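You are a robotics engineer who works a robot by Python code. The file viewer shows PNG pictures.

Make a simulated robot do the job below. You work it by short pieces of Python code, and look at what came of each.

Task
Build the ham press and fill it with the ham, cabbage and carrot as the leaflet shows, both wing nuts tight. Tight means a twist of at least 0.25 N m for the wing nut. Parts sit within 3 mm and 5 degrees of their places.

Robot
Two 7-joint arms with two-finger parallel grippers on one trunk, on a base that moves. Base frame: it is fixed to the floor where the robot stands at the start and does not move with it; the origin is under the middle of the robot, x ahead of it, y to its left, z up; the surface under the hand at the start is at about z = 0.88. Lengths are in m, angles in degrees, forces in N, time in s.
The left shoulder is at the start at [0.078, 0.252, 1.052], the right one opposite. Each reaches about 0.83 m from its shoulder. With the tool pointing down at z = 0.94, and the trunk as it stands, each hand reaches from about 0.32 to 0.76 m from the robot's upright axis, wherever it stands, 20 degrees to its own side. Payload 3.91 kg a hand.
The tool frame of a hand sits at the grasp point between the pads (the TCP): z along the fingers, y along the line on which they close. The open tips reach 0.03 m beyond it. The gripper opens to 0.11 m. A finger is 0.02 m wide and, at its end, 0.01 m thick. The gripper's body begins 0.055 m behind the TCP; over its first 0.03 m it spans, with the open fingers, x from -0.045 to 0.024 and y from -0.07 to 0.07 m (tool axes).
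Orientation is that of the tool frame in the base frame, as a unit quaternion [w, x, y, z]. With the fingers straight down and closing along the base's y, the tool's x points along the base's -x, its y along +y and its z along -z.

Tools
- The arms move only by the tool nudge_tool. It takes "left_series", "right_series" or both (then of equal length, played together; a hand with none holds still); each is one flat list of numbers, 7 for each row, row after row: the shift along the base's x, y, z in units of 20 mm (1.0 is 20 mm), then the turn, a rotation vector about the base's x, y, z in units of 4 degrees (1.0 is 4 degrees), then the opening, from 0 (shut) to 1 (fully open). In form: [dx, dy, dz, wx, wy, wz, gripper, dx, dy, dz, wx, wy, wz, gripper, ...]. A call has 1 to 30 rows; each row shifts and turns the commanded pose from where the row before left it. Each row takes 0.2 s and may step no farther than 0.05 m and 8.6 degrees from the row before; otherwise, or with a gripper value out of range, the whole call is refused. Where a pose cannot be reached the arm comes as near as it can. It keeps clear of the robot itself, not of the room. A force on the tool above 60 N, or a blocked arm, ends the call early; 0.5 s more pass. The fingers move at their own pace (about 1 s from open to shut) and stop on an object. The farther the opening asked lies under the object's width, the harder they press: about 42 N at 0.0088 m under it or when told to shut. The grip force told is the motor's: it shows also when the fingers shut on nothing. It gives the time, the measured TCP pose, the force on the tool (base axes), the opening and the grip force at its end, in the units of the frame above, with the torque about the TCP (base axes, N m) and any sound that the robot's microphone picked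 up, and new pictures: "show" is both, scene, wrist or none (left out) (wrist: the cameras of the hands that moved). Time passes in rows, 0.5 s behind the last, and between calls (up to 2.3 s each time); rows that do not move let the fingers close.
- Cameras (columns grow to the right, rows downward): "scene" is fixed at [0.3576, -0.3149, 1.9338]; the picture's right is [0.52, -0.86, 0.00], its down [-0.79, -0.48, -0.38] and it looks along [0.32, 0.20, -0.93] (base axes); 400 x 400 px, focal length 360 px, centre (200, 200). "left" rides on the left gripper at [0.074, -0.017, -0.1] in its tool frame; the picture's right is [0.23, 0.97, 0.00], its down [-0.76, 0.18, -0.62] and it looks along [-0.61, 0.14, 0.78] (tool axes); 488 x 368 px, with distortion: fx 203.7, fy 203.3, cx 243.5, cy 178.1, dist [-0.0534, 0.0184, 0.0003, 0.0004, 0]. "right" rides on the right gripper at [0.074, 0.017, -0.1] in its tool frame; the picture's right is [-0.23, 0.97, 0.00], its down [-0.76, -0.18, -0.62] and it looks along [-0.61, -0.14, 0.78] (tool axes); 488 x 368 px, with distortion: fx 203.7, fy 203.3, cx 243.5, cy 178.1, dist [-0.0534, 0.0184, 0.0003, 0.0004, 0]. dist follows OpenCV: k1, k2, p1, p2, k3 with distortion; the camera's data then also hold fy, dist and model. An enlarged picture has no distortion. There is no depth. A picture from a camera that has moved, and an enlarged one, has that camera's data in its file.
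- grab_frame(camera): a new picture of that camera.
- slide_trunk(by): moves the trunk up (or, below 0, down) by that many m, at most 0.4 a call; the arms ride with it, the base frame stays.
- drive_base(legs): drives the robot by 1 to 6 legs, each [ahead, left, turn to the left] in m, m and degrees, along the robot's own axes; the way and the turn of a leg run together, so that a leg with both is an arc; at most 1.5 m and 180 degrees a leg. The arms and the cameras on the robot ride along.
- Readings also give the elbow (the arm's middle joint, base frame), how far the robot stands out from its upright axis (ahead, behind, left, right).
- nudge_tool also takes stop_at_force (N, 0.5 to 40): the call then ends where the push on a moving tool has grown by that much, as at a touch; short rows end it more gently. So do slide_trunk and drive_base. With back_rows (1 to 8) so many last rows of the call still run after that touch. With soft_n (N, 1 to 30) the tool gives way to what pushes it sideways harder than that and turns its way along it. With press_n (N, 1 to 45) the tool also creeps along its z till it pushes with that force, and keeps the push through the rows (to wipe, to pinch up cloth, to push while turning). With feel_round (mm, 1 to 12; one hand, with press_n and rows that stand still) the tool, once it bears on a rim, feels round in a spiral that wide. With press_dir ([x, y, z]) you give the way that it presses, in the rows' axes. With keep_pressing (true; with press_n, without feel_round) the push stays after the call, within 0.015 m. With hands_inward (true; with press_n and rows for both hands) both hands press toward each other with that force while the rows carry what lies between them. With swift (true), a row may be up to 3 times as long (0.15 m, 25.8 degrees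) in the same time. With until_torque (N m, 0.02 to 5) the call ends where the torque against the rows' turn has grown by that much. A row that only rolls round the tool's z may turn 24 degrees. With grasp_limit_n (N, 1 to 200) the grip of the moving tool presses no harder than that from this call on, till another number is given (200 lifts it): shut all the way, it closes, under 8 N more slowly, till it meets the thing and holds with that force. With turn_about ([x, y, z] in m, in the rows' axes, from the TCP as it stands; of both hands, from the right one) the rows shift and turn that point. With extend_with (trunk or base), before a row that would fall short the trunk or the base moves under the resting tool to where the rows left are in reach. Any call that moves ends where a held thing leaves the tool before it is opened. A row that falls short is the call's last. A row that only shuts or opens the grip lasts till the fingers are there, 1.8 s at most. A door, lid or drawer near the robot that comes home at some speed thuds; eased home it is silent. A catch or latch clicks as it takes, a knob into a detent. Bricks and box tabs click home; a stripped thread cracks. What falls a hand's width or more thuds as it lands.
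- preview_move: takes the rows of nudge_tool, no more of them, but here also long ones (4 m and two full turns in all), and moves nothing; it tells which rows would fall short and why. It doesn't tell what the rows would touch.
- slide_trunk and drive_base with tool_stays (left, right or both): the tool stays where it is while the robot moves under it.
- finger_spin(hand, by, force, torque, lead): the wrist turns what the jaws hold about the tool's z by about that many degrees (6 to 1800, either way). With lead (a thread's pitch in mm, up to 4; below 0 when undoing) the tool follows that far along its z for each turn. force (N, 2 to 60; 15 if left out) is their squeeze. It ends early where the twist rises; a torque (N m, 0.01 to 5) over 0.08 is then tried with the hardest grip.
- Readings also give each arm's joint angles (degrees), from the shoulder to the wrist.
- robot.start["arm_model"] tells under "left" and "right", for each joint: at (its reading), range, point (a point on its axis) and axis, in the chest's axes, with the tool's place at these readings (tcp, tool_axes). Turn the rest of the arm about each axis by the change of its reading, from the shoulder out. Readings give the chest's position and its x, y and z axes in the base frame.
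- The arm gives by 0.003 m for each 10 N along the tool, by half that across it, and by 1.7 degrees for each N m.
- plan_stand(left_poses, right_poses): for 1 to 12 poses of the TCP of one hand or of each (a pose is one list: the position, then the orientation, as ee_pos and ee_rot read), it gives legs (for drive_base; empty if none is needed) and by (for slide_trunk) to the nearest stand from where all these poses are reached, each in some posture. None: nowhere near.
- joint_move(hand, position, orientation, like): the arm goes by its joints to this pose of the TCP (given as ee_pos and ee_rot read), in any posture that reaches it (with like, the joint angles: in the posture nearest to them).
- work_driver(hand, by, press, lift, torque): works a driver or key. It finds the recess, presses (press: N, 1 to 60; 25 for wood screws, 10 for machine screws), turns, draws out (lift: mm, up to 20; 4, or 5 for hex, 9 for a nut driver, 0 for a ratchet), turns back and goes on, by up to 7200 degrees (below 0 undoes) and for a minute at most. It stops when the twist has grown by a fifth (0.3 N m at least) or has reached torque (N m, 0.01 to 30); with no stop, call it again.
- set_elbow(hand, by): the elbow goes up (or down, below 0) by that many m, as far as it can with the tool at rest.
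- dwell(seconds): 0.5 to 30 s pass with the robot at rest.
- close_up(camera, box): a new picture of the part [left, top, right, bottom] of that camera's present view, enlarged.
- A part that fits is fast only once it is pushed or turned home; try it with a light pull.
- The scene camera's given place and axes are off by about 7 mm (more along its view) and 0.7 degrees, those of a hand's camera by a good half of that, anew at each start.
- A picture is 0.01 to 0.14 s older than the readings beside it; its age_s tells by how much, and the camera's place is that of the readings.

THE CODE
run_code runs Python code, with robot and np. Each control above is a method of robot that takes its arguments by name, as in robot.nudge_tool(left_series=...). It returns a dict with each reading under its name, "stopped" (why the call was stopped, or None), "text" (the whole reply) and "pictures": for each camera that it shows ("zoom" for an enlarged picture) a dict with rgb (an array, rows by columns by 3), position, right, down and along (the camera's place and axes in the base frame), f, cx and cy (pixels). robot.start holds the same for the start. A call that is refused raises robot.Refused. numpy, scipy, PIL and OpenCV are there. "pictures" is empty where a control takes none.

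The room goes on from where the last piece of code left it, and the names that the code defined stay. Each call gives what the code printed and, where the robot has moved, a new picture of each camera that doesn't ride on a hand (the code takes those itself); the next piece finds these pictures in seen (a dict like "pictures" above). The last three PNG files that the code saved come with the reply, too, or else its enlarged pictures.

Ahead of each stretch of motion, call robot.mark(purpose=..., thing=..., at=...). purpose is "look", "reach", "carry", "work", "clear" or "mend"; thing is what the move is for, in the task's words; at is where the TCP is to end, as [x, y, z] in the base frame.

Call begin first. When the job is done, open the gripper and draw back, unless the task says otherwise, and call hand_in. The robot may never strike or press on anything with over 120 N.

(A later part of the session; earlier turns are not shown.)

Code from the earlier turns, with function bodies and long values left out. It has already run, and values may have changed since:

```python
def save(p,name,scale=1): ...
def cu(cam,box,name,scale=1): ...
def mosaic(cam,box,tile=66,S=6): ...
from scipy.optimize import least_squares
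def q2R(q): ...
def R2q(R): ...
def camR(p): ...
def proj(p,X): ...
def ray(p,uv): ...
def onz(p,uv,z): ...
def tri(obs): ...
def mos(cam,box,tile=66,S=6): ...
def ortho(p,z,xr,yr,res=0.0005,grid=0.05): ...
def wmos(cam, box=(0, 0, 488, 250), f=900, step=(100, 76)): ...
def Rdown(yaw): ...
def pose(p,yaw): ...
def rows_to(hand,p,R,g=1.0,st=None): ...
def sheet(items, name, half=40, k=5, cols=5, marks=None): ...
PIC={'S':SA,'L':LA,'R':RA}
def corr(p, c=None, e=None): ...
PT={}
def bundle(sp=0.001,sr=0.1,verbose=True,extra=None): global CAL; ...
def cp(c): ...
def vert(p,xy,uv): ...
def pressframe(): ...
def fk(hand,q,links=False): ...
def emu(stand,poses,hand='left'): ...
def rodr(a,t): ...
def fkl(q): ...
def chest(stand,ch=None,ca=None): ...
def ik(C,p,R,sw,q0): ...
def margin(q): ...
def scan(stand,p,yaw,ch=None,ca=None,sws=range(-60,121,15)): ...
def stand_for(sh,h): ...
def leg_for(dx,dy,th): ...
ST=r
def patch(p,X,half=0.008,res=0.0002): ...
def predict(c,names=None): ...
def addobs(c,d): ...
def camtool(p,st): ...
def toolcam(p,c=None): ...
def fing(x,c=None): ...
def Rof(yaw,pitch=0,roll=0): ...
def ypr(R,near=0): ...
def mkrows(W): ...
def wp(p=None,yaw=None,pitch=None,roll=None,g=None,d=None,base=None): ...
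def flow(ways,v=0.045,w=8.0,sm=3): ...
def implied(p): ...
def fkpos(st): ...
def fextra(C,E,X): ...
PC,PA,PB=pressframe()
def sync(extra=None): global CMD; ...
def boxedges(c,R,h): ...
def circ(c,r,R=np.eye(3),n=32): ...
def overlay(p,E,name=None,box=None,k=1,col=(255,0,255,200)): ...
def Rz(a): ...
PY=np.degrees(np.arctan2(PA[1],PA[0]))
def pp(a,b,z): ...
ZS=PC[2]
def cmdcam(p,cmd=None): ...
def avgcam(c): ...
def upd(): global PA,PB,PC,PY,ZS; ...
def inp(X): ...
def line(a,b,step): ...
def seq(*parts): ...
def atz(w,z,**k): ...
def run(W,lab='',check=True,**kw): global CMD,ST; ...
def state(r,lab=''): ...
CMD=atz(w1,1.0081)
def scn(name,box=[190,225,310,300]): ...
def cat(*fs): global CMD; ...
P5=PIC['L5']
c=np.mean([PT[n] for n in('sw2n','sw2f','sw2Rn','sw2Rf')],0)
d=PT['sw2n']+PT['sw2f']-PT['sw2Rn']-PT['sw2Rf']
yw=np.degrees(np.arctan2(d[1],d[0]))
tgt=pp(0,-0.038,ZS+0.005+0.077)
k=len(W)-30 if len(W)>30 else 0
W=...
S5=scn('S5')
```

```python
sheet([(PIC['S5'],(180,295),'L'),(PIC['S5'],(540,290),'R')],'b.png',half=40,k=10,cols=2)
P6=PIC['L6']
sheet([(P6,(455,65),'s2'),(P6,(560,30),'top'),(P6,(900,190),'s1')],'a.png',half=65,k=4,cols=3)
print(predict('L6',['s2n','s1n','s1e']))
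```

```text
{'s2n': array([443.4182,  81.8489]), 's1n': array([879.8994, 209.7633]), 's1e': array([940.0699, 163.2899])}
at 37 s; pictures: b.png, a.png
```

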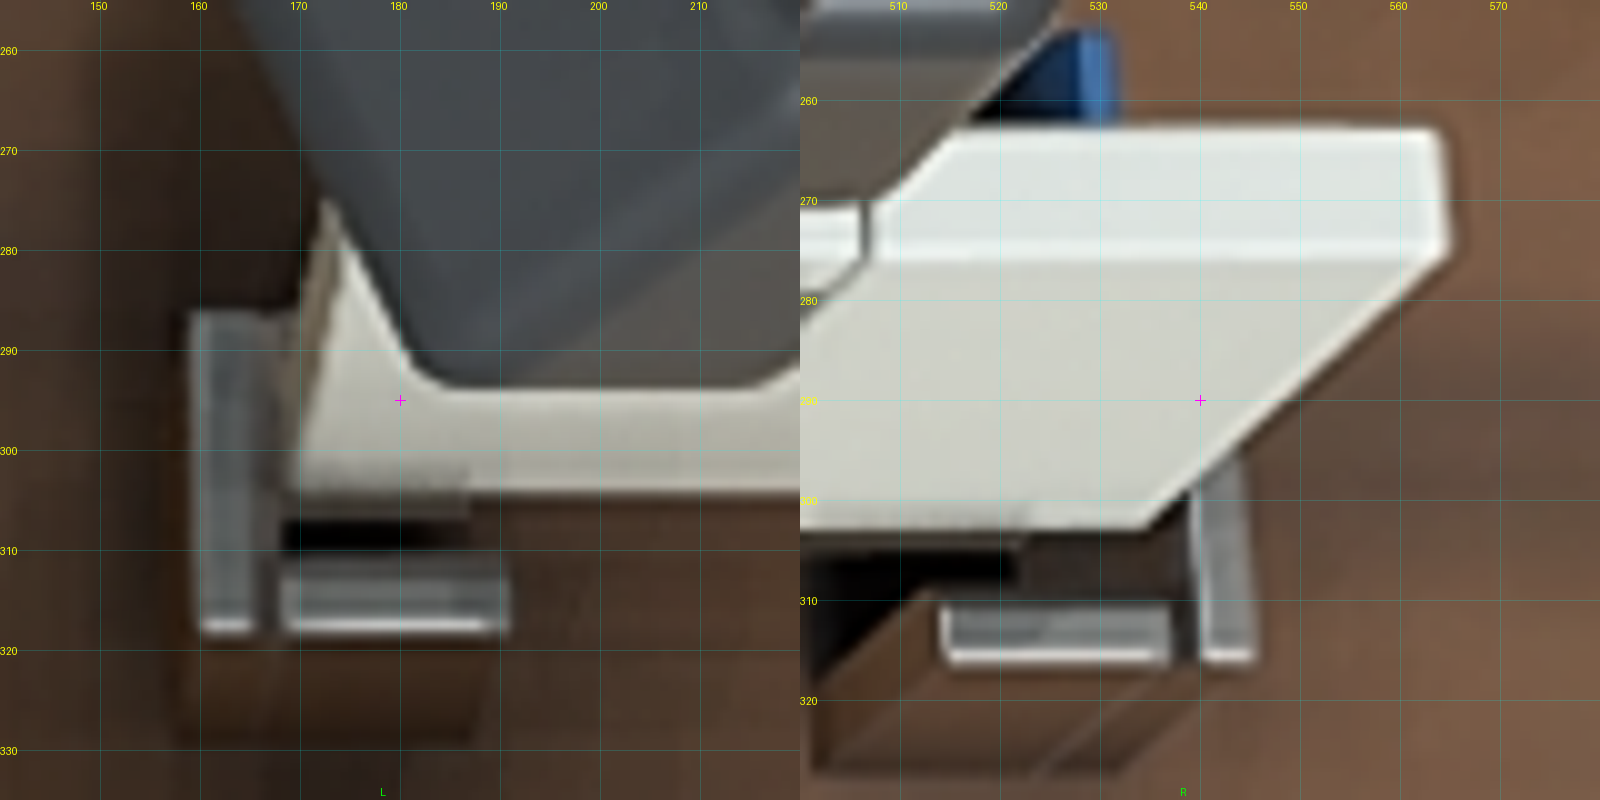

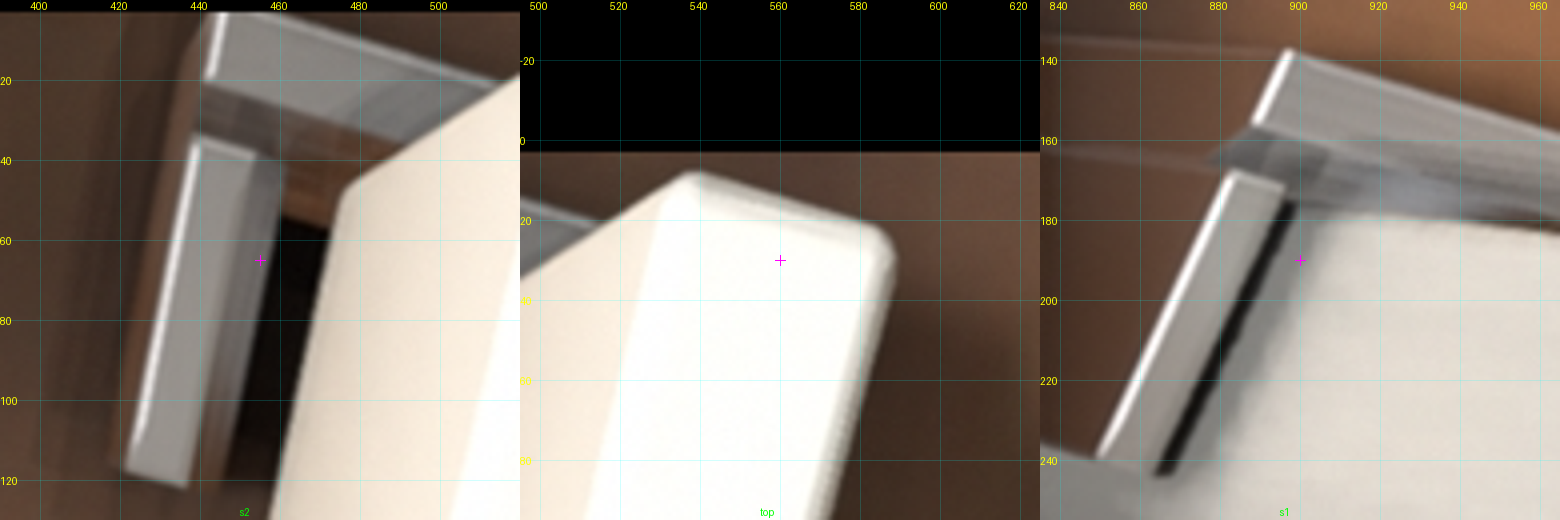

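```python
def locate(c,obs,free_yaw=True,zs=0.0007):
    # pose of the TCP from known points seen in hand picture c
    p=PIC[c]; m0=np.r_[implied(p)[0],implied(p)[1],0]
    def f(x):
        m=m0.copy(); m[:6]+=x*[1,1,1,100,100,100]; q=corr(cmdcam(p,m))
        return np.r_[np.concatenate([proj(q,PT[n] if isinstance(n,str) else np.array(n))[0]-uv for n,uv in obs.items()])/0.8,x[:2]/0.003,x[2]/zs,x[3:]*100/[0.15,0.08,0.08]]
    s=least_squares(f,np.zeros(6),x_scale=1e-3); m=m0.copy(); m[:6]+=s.x*[1,1,1,100,100,100]
    print('located',inp(m[:3]),np.round(m[3:6]-[PY,0,0],2),'res',np.round(s.fun[:2*len(obs)]*.8,1)); return m
PIC['L6']=cmdcam(PIC['L6'],np.r_[0.5803,-0.3435,1.0174,-59.1,-0.1,0,0])
m=locate('L6',dict(s2n=(438,77.5),s1n=(872.5,205.3)))
tc=toolcam(P6); print(onz(tc,(534,6.5),0.0128),onz(tc,(592,23),0.0128),onz(tc,(476,46.5),0.0778))
for uv,z in [((168.7,304.3),m[2]-0.0778),((534.5,303),m[2]-0.0778),((565.5,276),m[2]-0.0128),((564,262.5),m[2]-0.0128)]: print(inp(onz(S5,uv,z)))
```

```text
located [  -0.1  -36.5 1017.9] [-0.03 -0.09 -0.01] res [-0.3 -0.   0.3  0.1]
[ 0.0848 -0.0035  0.0128] [0.0849 0.0022 0.0128] [ 0.0847 -0.0033  0.0778]
[-85.6 -40.2 940.1]
[ 83.2 -40.5 940.1]
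[  83.3  -40.5 1005.1]
[  83.2  -34.7 1005.1]
at 37 s; pictures: none, as the robot has not moved
```

```python
CMD[:3]=0.5*(m[:3]+np.array([0.5802,-0.3434,1.0172]))
w1=wp(d=0.0008*PA-0.0007*PB+[0,0,-0.003])
r=run(seq((w1,0.003),(atz(w1,1.005),0.002),(atz(w1,0.984),0.005),(atz(w1,0.977),0.001)),stop_at_force=8)
save(scn('S5'),'a.png',2)
```

```text
t 41.5 | pos [ 0.5783 -0.3467  0.9847] inpress [  0.2 -39.  984.2] err [-1.6 -0.8  0. ] ypr [-59.1  -0.2   0. ] F(a,b,z) [ 0.2 -0.2  0.3] M [0.01 0.07 0.  ] w 0.005 gf 41.3 q [103, 28, -81, 90, 83, -95, 43] elbz 1.1504
   STOP stopped in row 18 (left hand): the force on the tool changed by as much as was asked; the commanded pose now lies on the row's line, as far along as the tool got
at 41 s; pictures: scene, a.png
```

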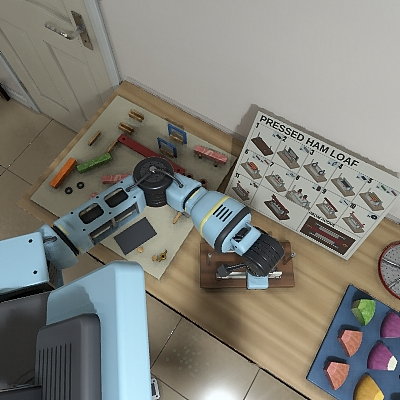

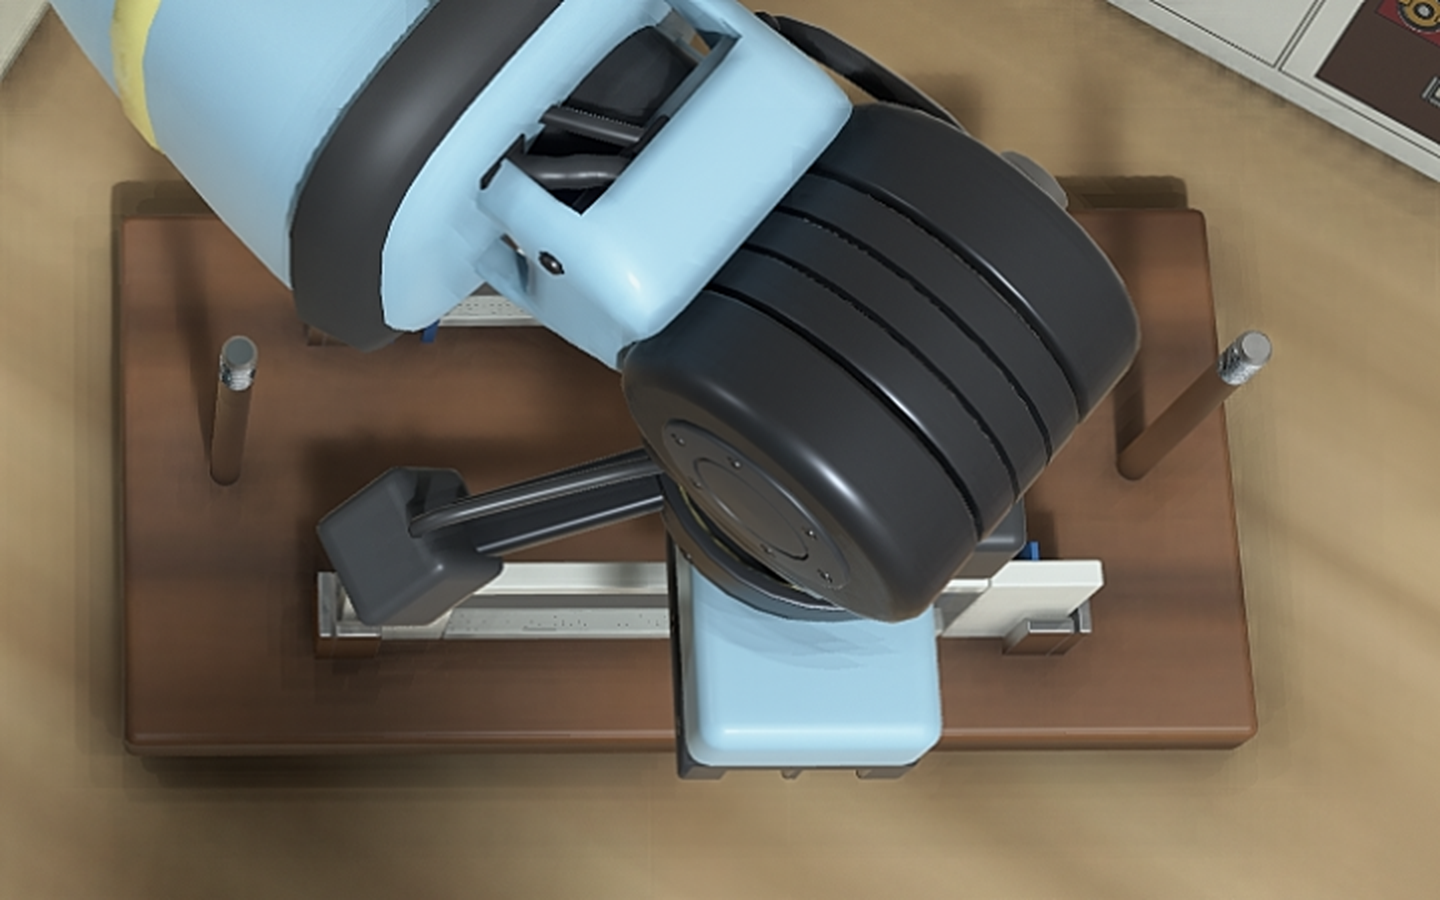

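```python
S5=cp('S5')
sheet([(PIC['S5'],(230,305),'L'),(PIC['S5'],(520,300),'R')],'b.png',half=40,k=10,cols=2)
for z in (0.9027,0.907):
    print(z,inp(onz(S5,(280,319.3),z)),inp(onz(S5,(551.5,293.3),z+0.065)))
sync()
```

```text
0.9027 [-30.7 -40.9 902.7] [ 85.1 -41.1 967.7]
0.907 [-31.1 -41.7 907. ] [ 84.2 -41.9 972. ]
  cam [-0.1 -0.9  0.8] [-0.09 -0.11 -0.11] fk [-1.3  0.5 -0.5] read [-1.9 -2.   0.5]
at 41 s; pictures: b.png
```

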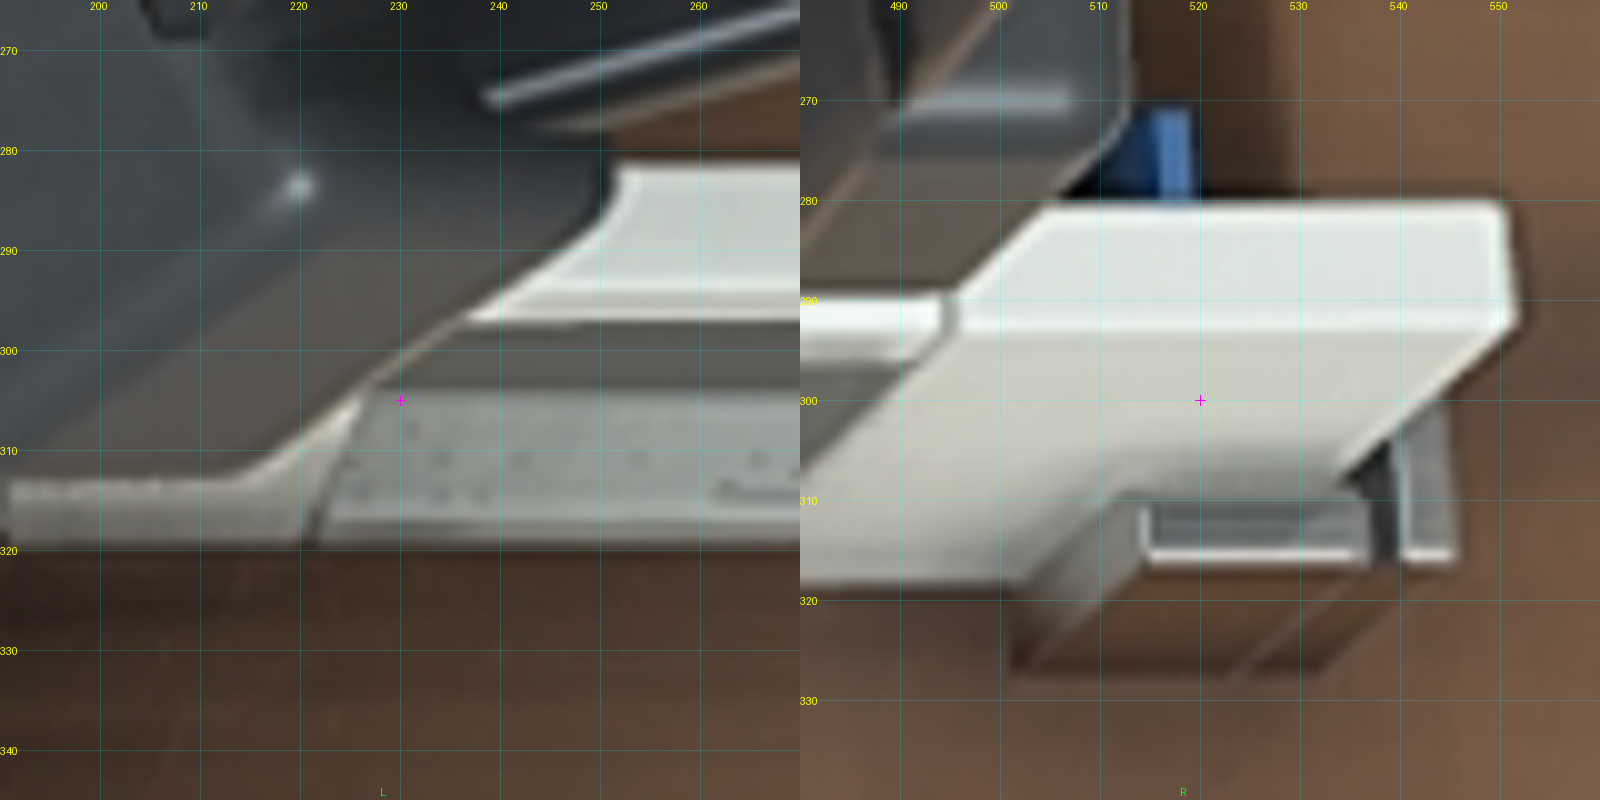

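```python
PIC['L7']=wmos('left',(160,0,440,240)); avgcam('L7'); P7=cp('L7')
def wallE(b,dz=0): return boxedges(pp(0,b,0.9027+0.0325+dz),Rz(PY),[0.085,0.003,0.0325])
overlay(P7,wallE(0.038)+wallE(-0.038),'a.png',box=(300,0,1285,500),k=1.8)
print(predict('L7',['s2n','s1n']))
```

```text
{'s2n': array([459.3673,  69.6715]), 's1n': array([983.8557, 224.9074])}
at 41 s; pictures: a.png
```

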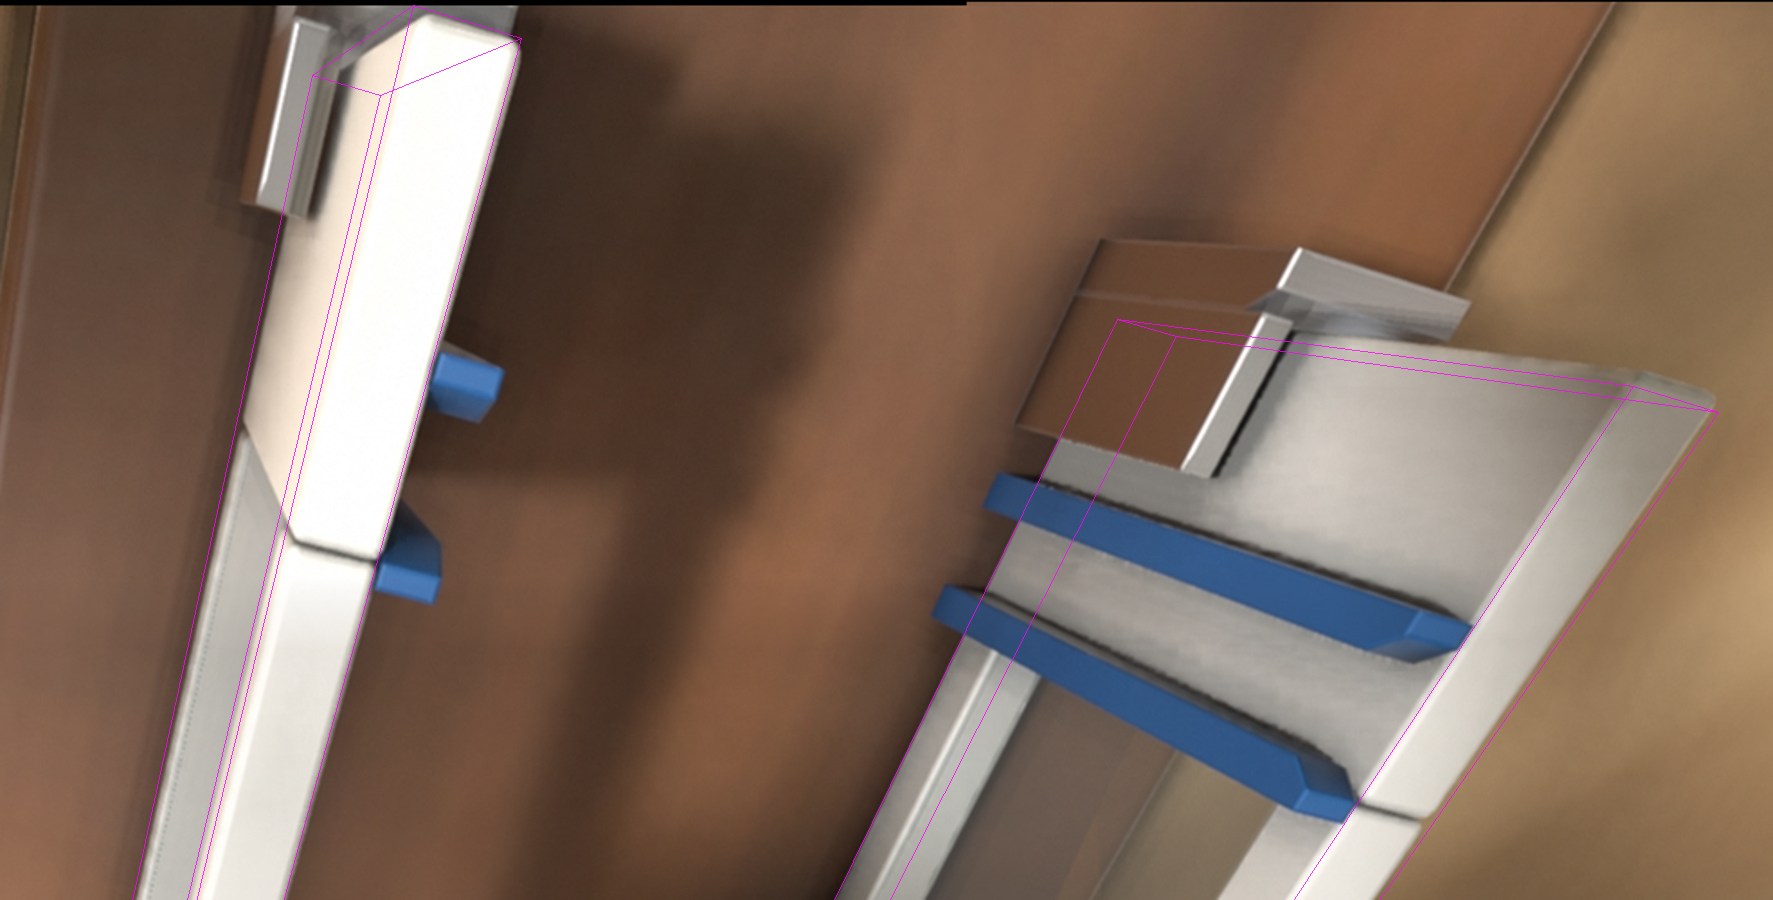

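```python
CMD[:2]+=[-0.001,-0.0007]
r=run(seq((atz(CMD,0.9795),0.0025)))
robot.mark(purpose='clear',thing='second side wall',at=[0.579,-0.346,1.03])
r=run([wp(g=0.2)])
for n in ['e1Lf','e1Ln','e1Rf','e1Rn','e2Lf','e2Ln','e2Rf','e2Rn']: print(n,PT[n])
c=np.mean([PT[n] for n in('e1Lf','e1Ln','e1Rf','e1Rn')],0); print(c)
```

```text
t 42.0 | pos [ 0.5782 -0.3469  0.9846] inpress [  1.3 -39.3 984.6] err [-0.3 -1.2  5.1] ypr [-59.2   0.1  -0.1] F(a,b,z) [-2.4  1.1 10.7] M [ 0.01  0.21 -0.04] w 0.005 gf 41.0 q [103, 28, -81, 89, 83, -95, 42] elbz 1.1525
 t 43.5 | pos [ 0.5781 -0.3469  0.9847] inpress [  0.6 -40.2 985.2] err [-1.4 -1.   5.7] ypr [-59.3   0.   -0. ] F(a,b,z) [ 0.1  0.3 -0.3] M [-0.01 -0.    0.  ] w 0.0221 gf 0.0 q [103, 28, -81, 90, 83, -95, 43] elbz 1.1479
e1Lf [0.8152 0.1072 0.9551]
e1Ln [0.8096 0.1071 0.9551]
e1Rf [0.8147 0.0388 0.9551]
e1Rn [0.8088 0.0382 0.9551]
e2Lf [0.8748 0.1066 0.9551]
e2Ln [0.8693 0.1066 0.9551]
e2Rf [0.8743 0.0384 0.9551]
e2Rn [0.8686 0.0377 0.9551]
[0.8121 0.0728 0.9551]
at 43 s; pictures: scene
```

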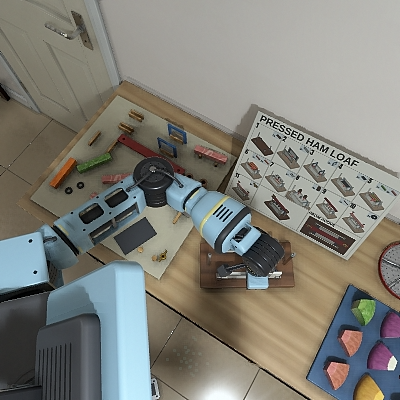

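```python
def rebase(k=1.0):
    global CMD
    p=robot.grab_frame(camera='left')['pictures']['left']; ip,ie=implied(p)
    m=(ip+fkpos(ST)+np.array(ST['left_ee_pos']))/3; e=m-CMD[:3]; CMD[:3]+=k*e
    print('  rebase',np.round(e*1000,1),np.round(ie-CMD[3:6],2))
rebase()
robot.mark(purpose='reach',thing='end wall',at=[c[0],c[1],c[2]+0.012])
r=run(flow([atz(CMD,1.045),wp([0.70,-0.18,1.065],-75,g=0.25),wp([c[0],c[1],1.01],-90.6,g=0.27)])); rebase(0.7)
PIC['L8']=wmos('left',(60,0,400,240)); avgcam('L8'); save(PIC['L8'],'a.png')
save(scn('S6'),'b.png',2)
o=predict('L8',['e1Lf','e1Rf','e2Lf','e2Rf','barR']); print(o)
sheet([(PIC['L8'],uv,n) for n,uv in o.items()],'c.png',half=45,k=5,cols=4)
```

```text
rebase [-0.7 -0.8  5.6] [-0.12 -0.05 -0.12]
 t 47.0 | pos [0.8123 0.0736 1.005 ] inpress [-238.6  376.5 1004.6] err [ 0.2  0.1 -5.4] ypr [-90.8   0.1   0.1] F(a,b,z) [ 0.5 -0.1  0.2] M [ 0.01 -0.05 -0.04] w 0.0301 gf 0.0 q [97, 82, -72, 84, 88, -94, -48] elbz 1.1795
  rebase [ 0.5 -0.1 -5.4] [-0.03  0.06  0.08]
{'e1Lf': array([896.2427, 451.456 ]), 'e1Rf': array([812.1684, 789.4416]), 'e2Lf': array([1238.4498,  532.7605]), 'e2Rf': array([1084.8542,  838.0661]), 'barR': array([631.7419, 734.024 ])}
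at 47 s; pictures: scene, a.png, b.png, c.png
```

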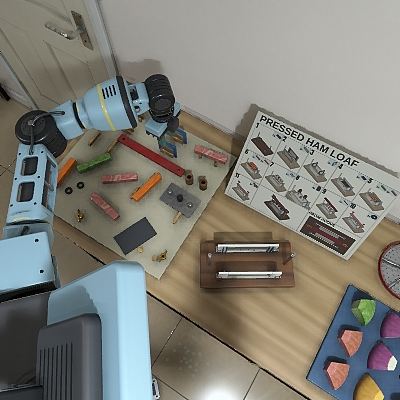

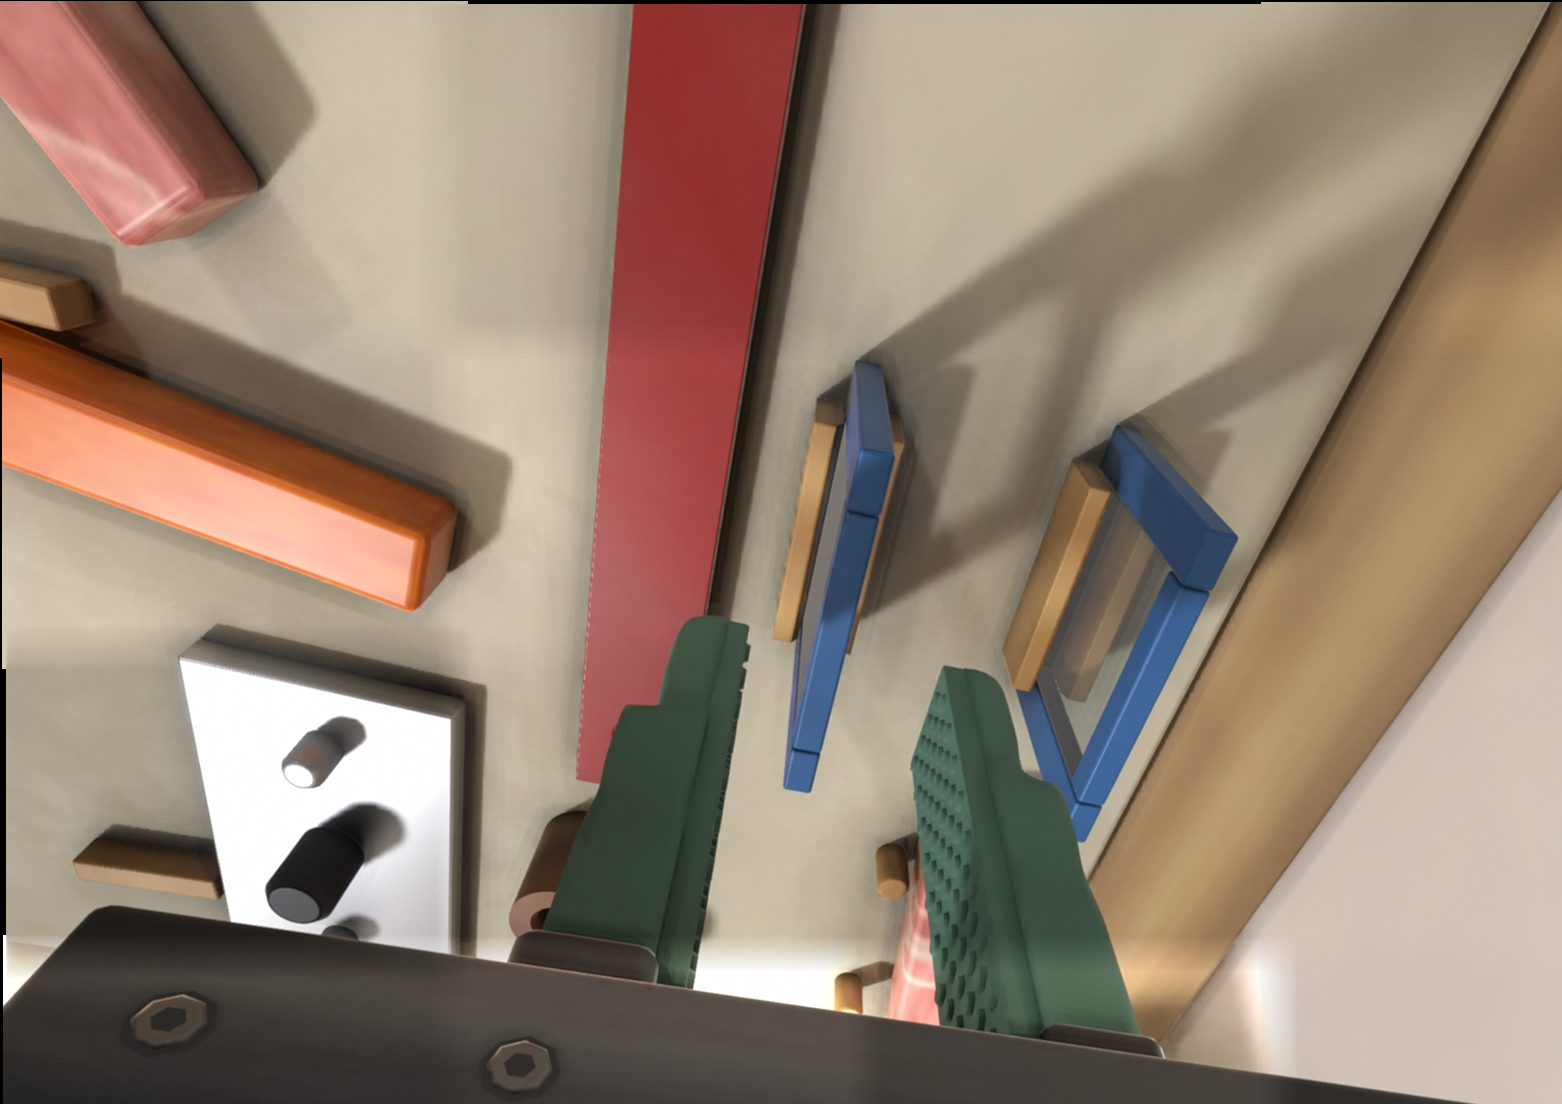

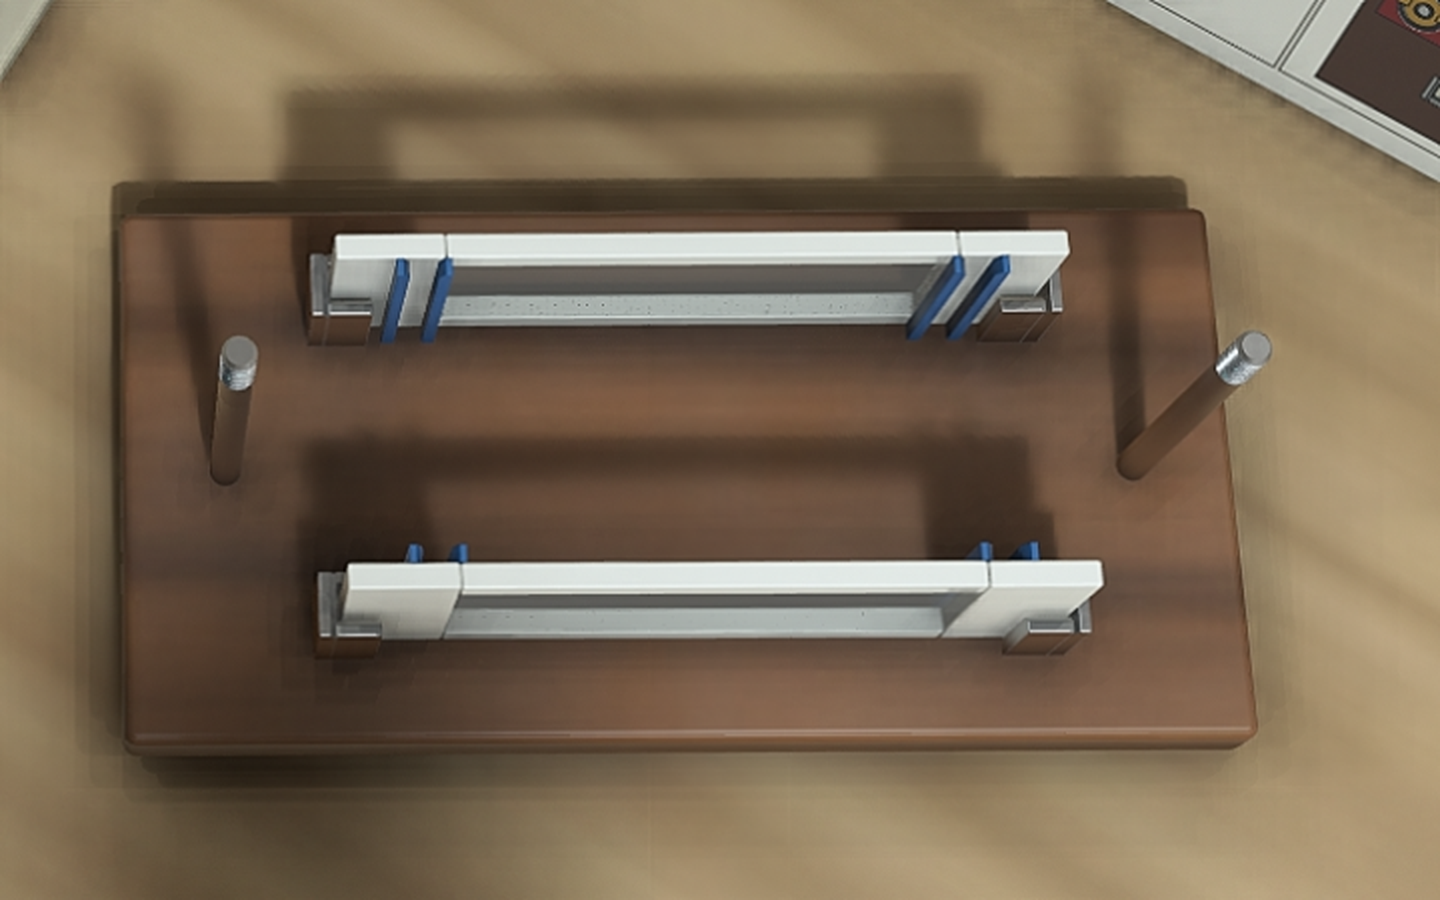

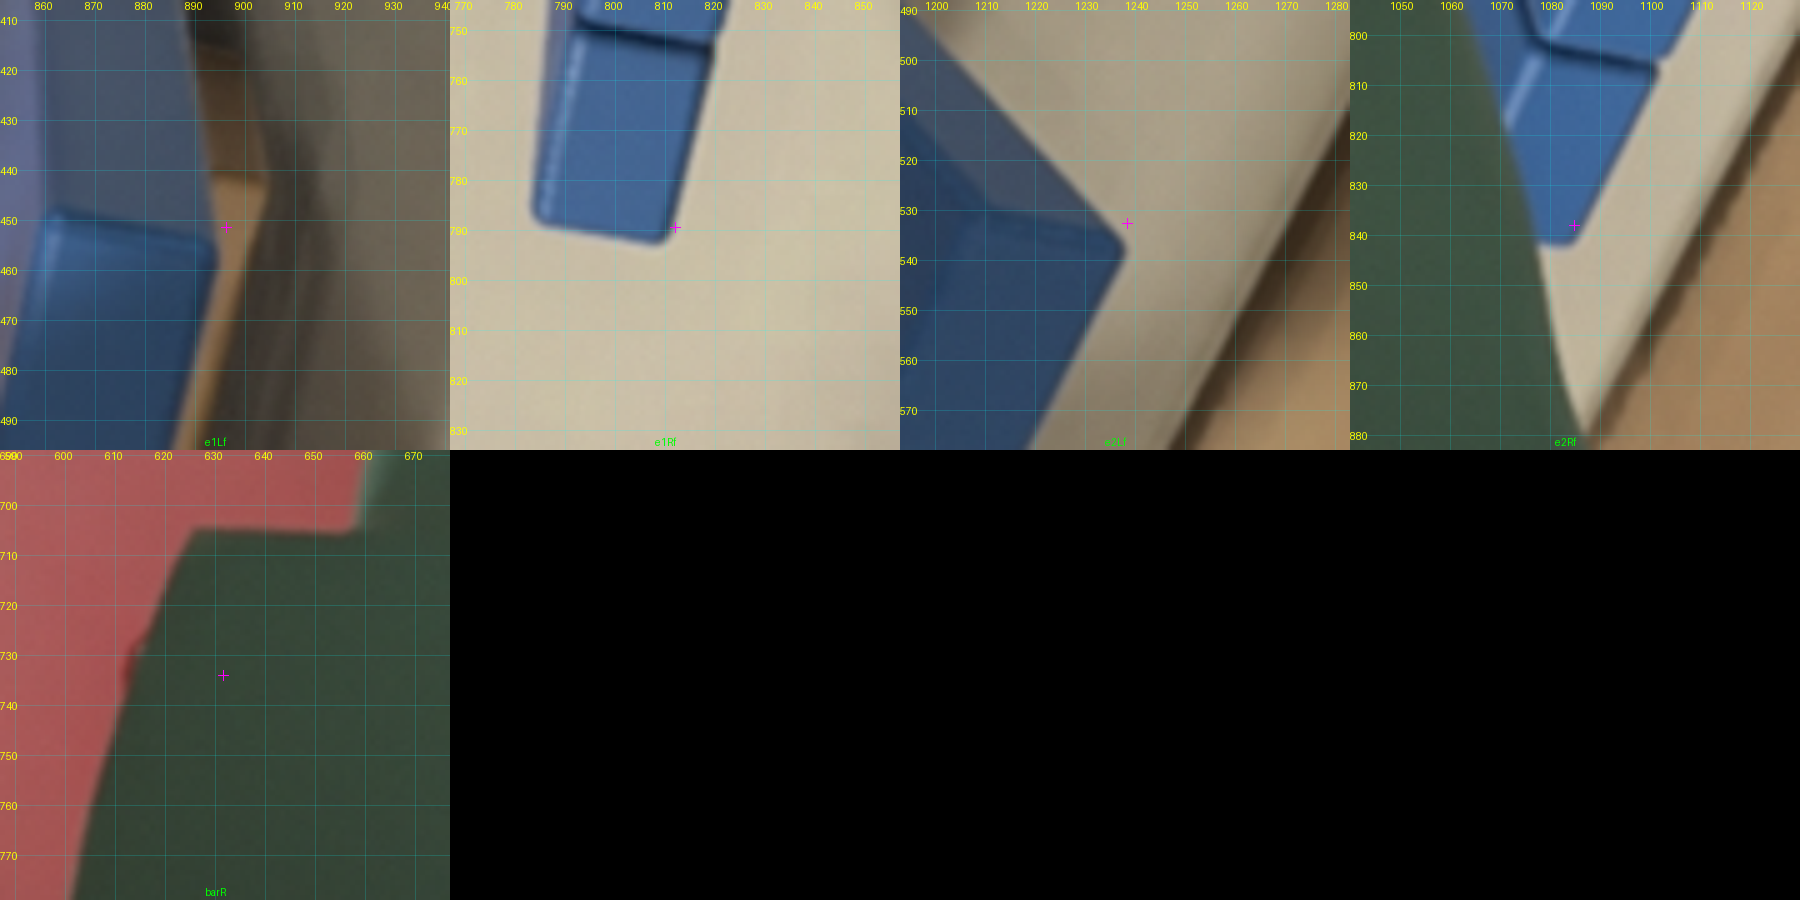

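```python
CMD[2]-=0.0016
PIC['L8']=cmdcam(PIC['L8'],np.r_[0.8124,0.0728,1.0046,-90.65,0.03,0.04,0])
addobs('L8',dict(e1Lf=(895.5,454),e1Ln=(859.5,446),e1Rf=(810.5,793.7),e1Rn=(782.5,788.7),e2Lf=(1239.5,536.5),e2Rf=(1084,843)))
bundle(sp=0.001,extra=fextra); upd()
for k in('e1','e2'):
    c=np.mean([PT[k+n] for n in('Lf','Ln','Rf','Rn')],0); d=PT[k+'Rn']+PT[k+'Rf']-PT[k+'Ln']-PT[k+'Lf']; print(c,np.degrees(np.arctan2(d[1],d[0])),np.linalg.norm(d)/2)
S6=cp('S6')
sheet([(S6,(200,135),'1L'),(S6,(505,135),'1R'),(S6,(205,285),'2L'),(S6,(520,285),'2R')],'a.png',half=40,k=8,cols=2)
```

```text
scene [  1.1   2.1 -10.7] [-0.28  0.27  0.41]
left [ 1.8 -1.1  0.8] [ 0.21 -0.02  0.33]
right [ 2.5 -0.8  1.2] [-0.03 -0.09 -0.15]
L rms 0.21 worst wash2 0.4 (array([-0.4, -0.3,  0.3]), array([-0.02,  0.02,  0.02]))
L1 rms 0.31 worst knob 0.9 (array([1.1, 0.9, 0. ]), array([ 0.01, -0.03, -0.02]))
L2 rms 0.23 worst sw1Rn 0.3 (array([-0.6,  0.7,  0.1]), array([0.02, 0.02, 0.01]))
L4 rms 0.33 worst s4f 0.4 (array([-0. , -0.2, -0.2]), array([-0.  ,  0.01, -0.06]))
L5 rms 0.34 worst sw2f 0.6 (array([-0.1, -0.1,  0.2]), array([ 0.  ,  0.02, -0.  ]))
L8 rms 0.29 worst e2Rf 0.4 (array([ 0.1, -0. , -0.1]), array([0.01, 0.  , 0.02]))
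R rms 0.42 worst knob 1.7 (array([ 0.1,  0.3, -0.2]), array([-0.02,  0.  ,  0.01]))
S rms 0.32 worst knob 0.9 
press [ 0.612  -0.3251  0.9332] -59.05143433381748
[0.8119 0.073  0.9552] -90.45044798523736 0.06864856260627848
[0.8716 0.0723 0.9553] -90.56208351118437 0.06858688511754253
at 47 s; pictures: a.png
```

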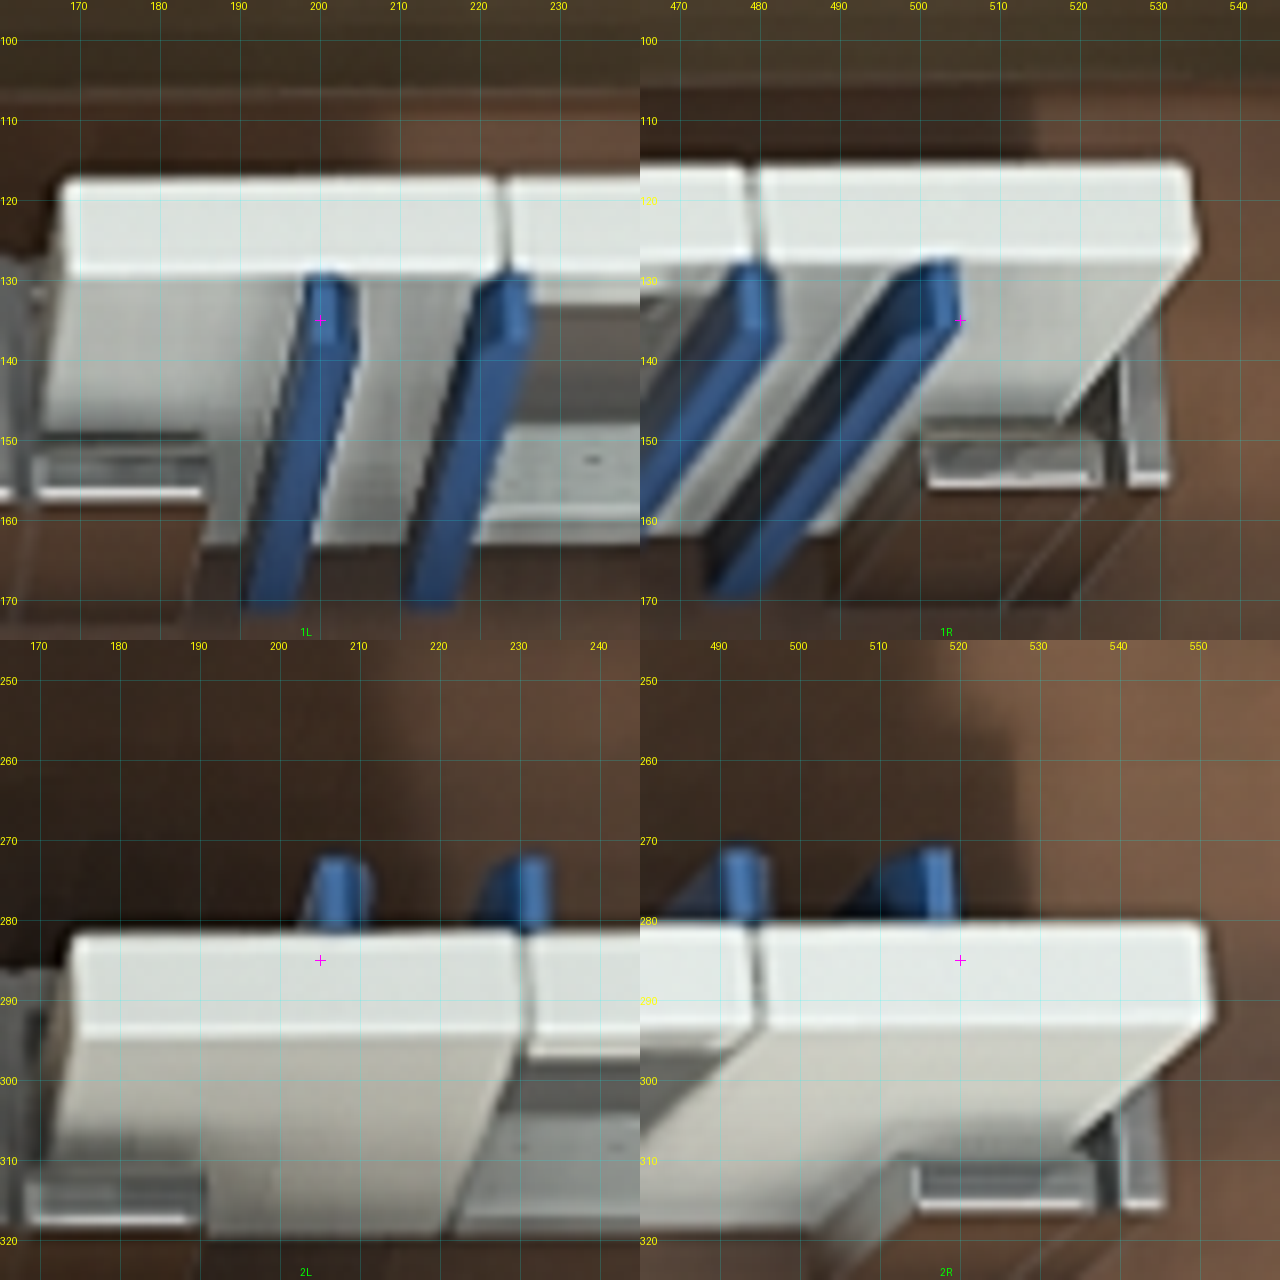

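```python
ZB=0.9027; ZT=ZB+0.065
RIB={'r1a':(200.2,133.5),'r1b':(224.5,133.3),'r1c':(479,131.8),'r1d':(503.2,131.6),'r2a':(206.8,276.5),'r2b':(231.8,276.3),'r2c':(492.7,275.5),'r2d':(517.3,275.4),
'w1Lo':(167.3,117),'w1Li':(168,129.7),'w1Ro':(534,115),'w1Ri':(535.2,127.8),'w2Li':(173.7,281.3),'w2Lo':(174.3,294.7),'w2Ri':(550.5,280),'w2Ro':(552,293.3)}
S6=cp('S6'); RP={k:onz(S6,uv,ZT) for k,uv in RIB.items()}
for k in RP: print(k,inp(RP[k]))
c=np.mean([PT['e1'+n] for n in('Lf','Ln','Rf','Rn')],0)
r=run(flow([wp([c[0],c[1],0.99],-90.5),wp([c[0],c[1],c[2]+0.012],-90.5,g=0.2)],v=0.02,sm=2))
r=run([wp(g=0)],grasp_limit_n=35)
PIC['L9']=wmos('left',(160,40,340,200)); save(PIC['L9'],'a.png')
gR=np.mean([RP[k] for k in('r1c','r1d','r2c','r2d')],0); print(inp(gR))
robot.mark(purpose='carry',thing='end wall',at=[float(gR[0]),float(gR[1]),0.98])
YE=PY-90
W=cat(lambda:flow([wp(d=[0,0,0.035])],v=0.018,sm=2),
      lambda:flow([wp([0.80,0.05,1.06],-93),wp(pp(0.045,0.09,1.075),YE+5),wp([gR[0],gR[1],1.072],YE),wp([gR[0],gR[1],ZT+0.006+0.077],YE)]))
r=run(W); rebase(0.7)
PIC['L10']=wmos('left',(100,0,440,240)); avgcam('L10'); save(PIC['L10'],'b.png')
save(scn('S7'),'c.png',2)
```

```text
r1a [-70.5  33.2 967.7]
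r1b [-59.3  33.3 967.7]
r1c [ 58.4  33.4 967.7]
r1d [ 69.6  33.4 967.7]
r2a [-69.5 -32.7 967.7]
r2b [-58.3 -32.7 967.7]
r2c [ 59.4 -33.  967.7]
r2d [ 70.5 -33.  967.7]
w1Lo [-85.5  41.2 967.7]
w1Li [-85.4  35.1 967.7]
w1Ro [ 84.5  41.2 967.7]
w1Ri [ 84.5  35.1 967.7]
w2Li [-84.5 -34.8 967.7]
w2Lo [-84.4 -40.8 967.7]
w2Ri [ 85.2 -35.2 967.7]
w2Ro [ 85.4 -41.1 967.7]
 t 48.1 | pos [0.8109 0.073  0.967 ] inpress [-238.8  375.2  966.7] err [-0.9 -0.3 -0.5] ypr [-90.8   0.2   0. ] F(a,b,z) [ 0.4  0.2 -0.5] M [-0.02  0.01  0.01] w 0.0215 gf 0.1 q [93, 82, -74, 84, 88, -88, -48] elbz 1.1728
 t 48.8 | pos [0.8112 0.0728 0.9669] inpress [-238.2  375.1  966.6] err [-0.7 -0.9 -0.6] ypr [-90.8   0.1   0.1] F(a,b,z) [-0.2  0.1  0.4] M [0.01 0.02 0.01] w 0.0048 gf 38.9 q [93, 82, -74, 84, 88, -88, -48] elbz 1.1708
[ 64.4   0.2 967.7]
 t 52.9 | pos [ 0.6447 -0.3828  1.0501] inpress [  65.9   -0.7 1050.2] err [-0.  -1.7 -0.5] ypr [-149.4    0.1   -0.1] F(a,b,z) [-0.4 -0.6 -0.5] M [-0.02  0.01  0.01] w 0.0048 gf 38.6 q [109, 21, -76, 67, 83, -101, -63] elbz 1.1853
  rebase [ 0.2 -1.8  0.1] [-0.27 -0.12 -0.11]
at 53 s; pictures: scene, a.png, b.png, c.png
```

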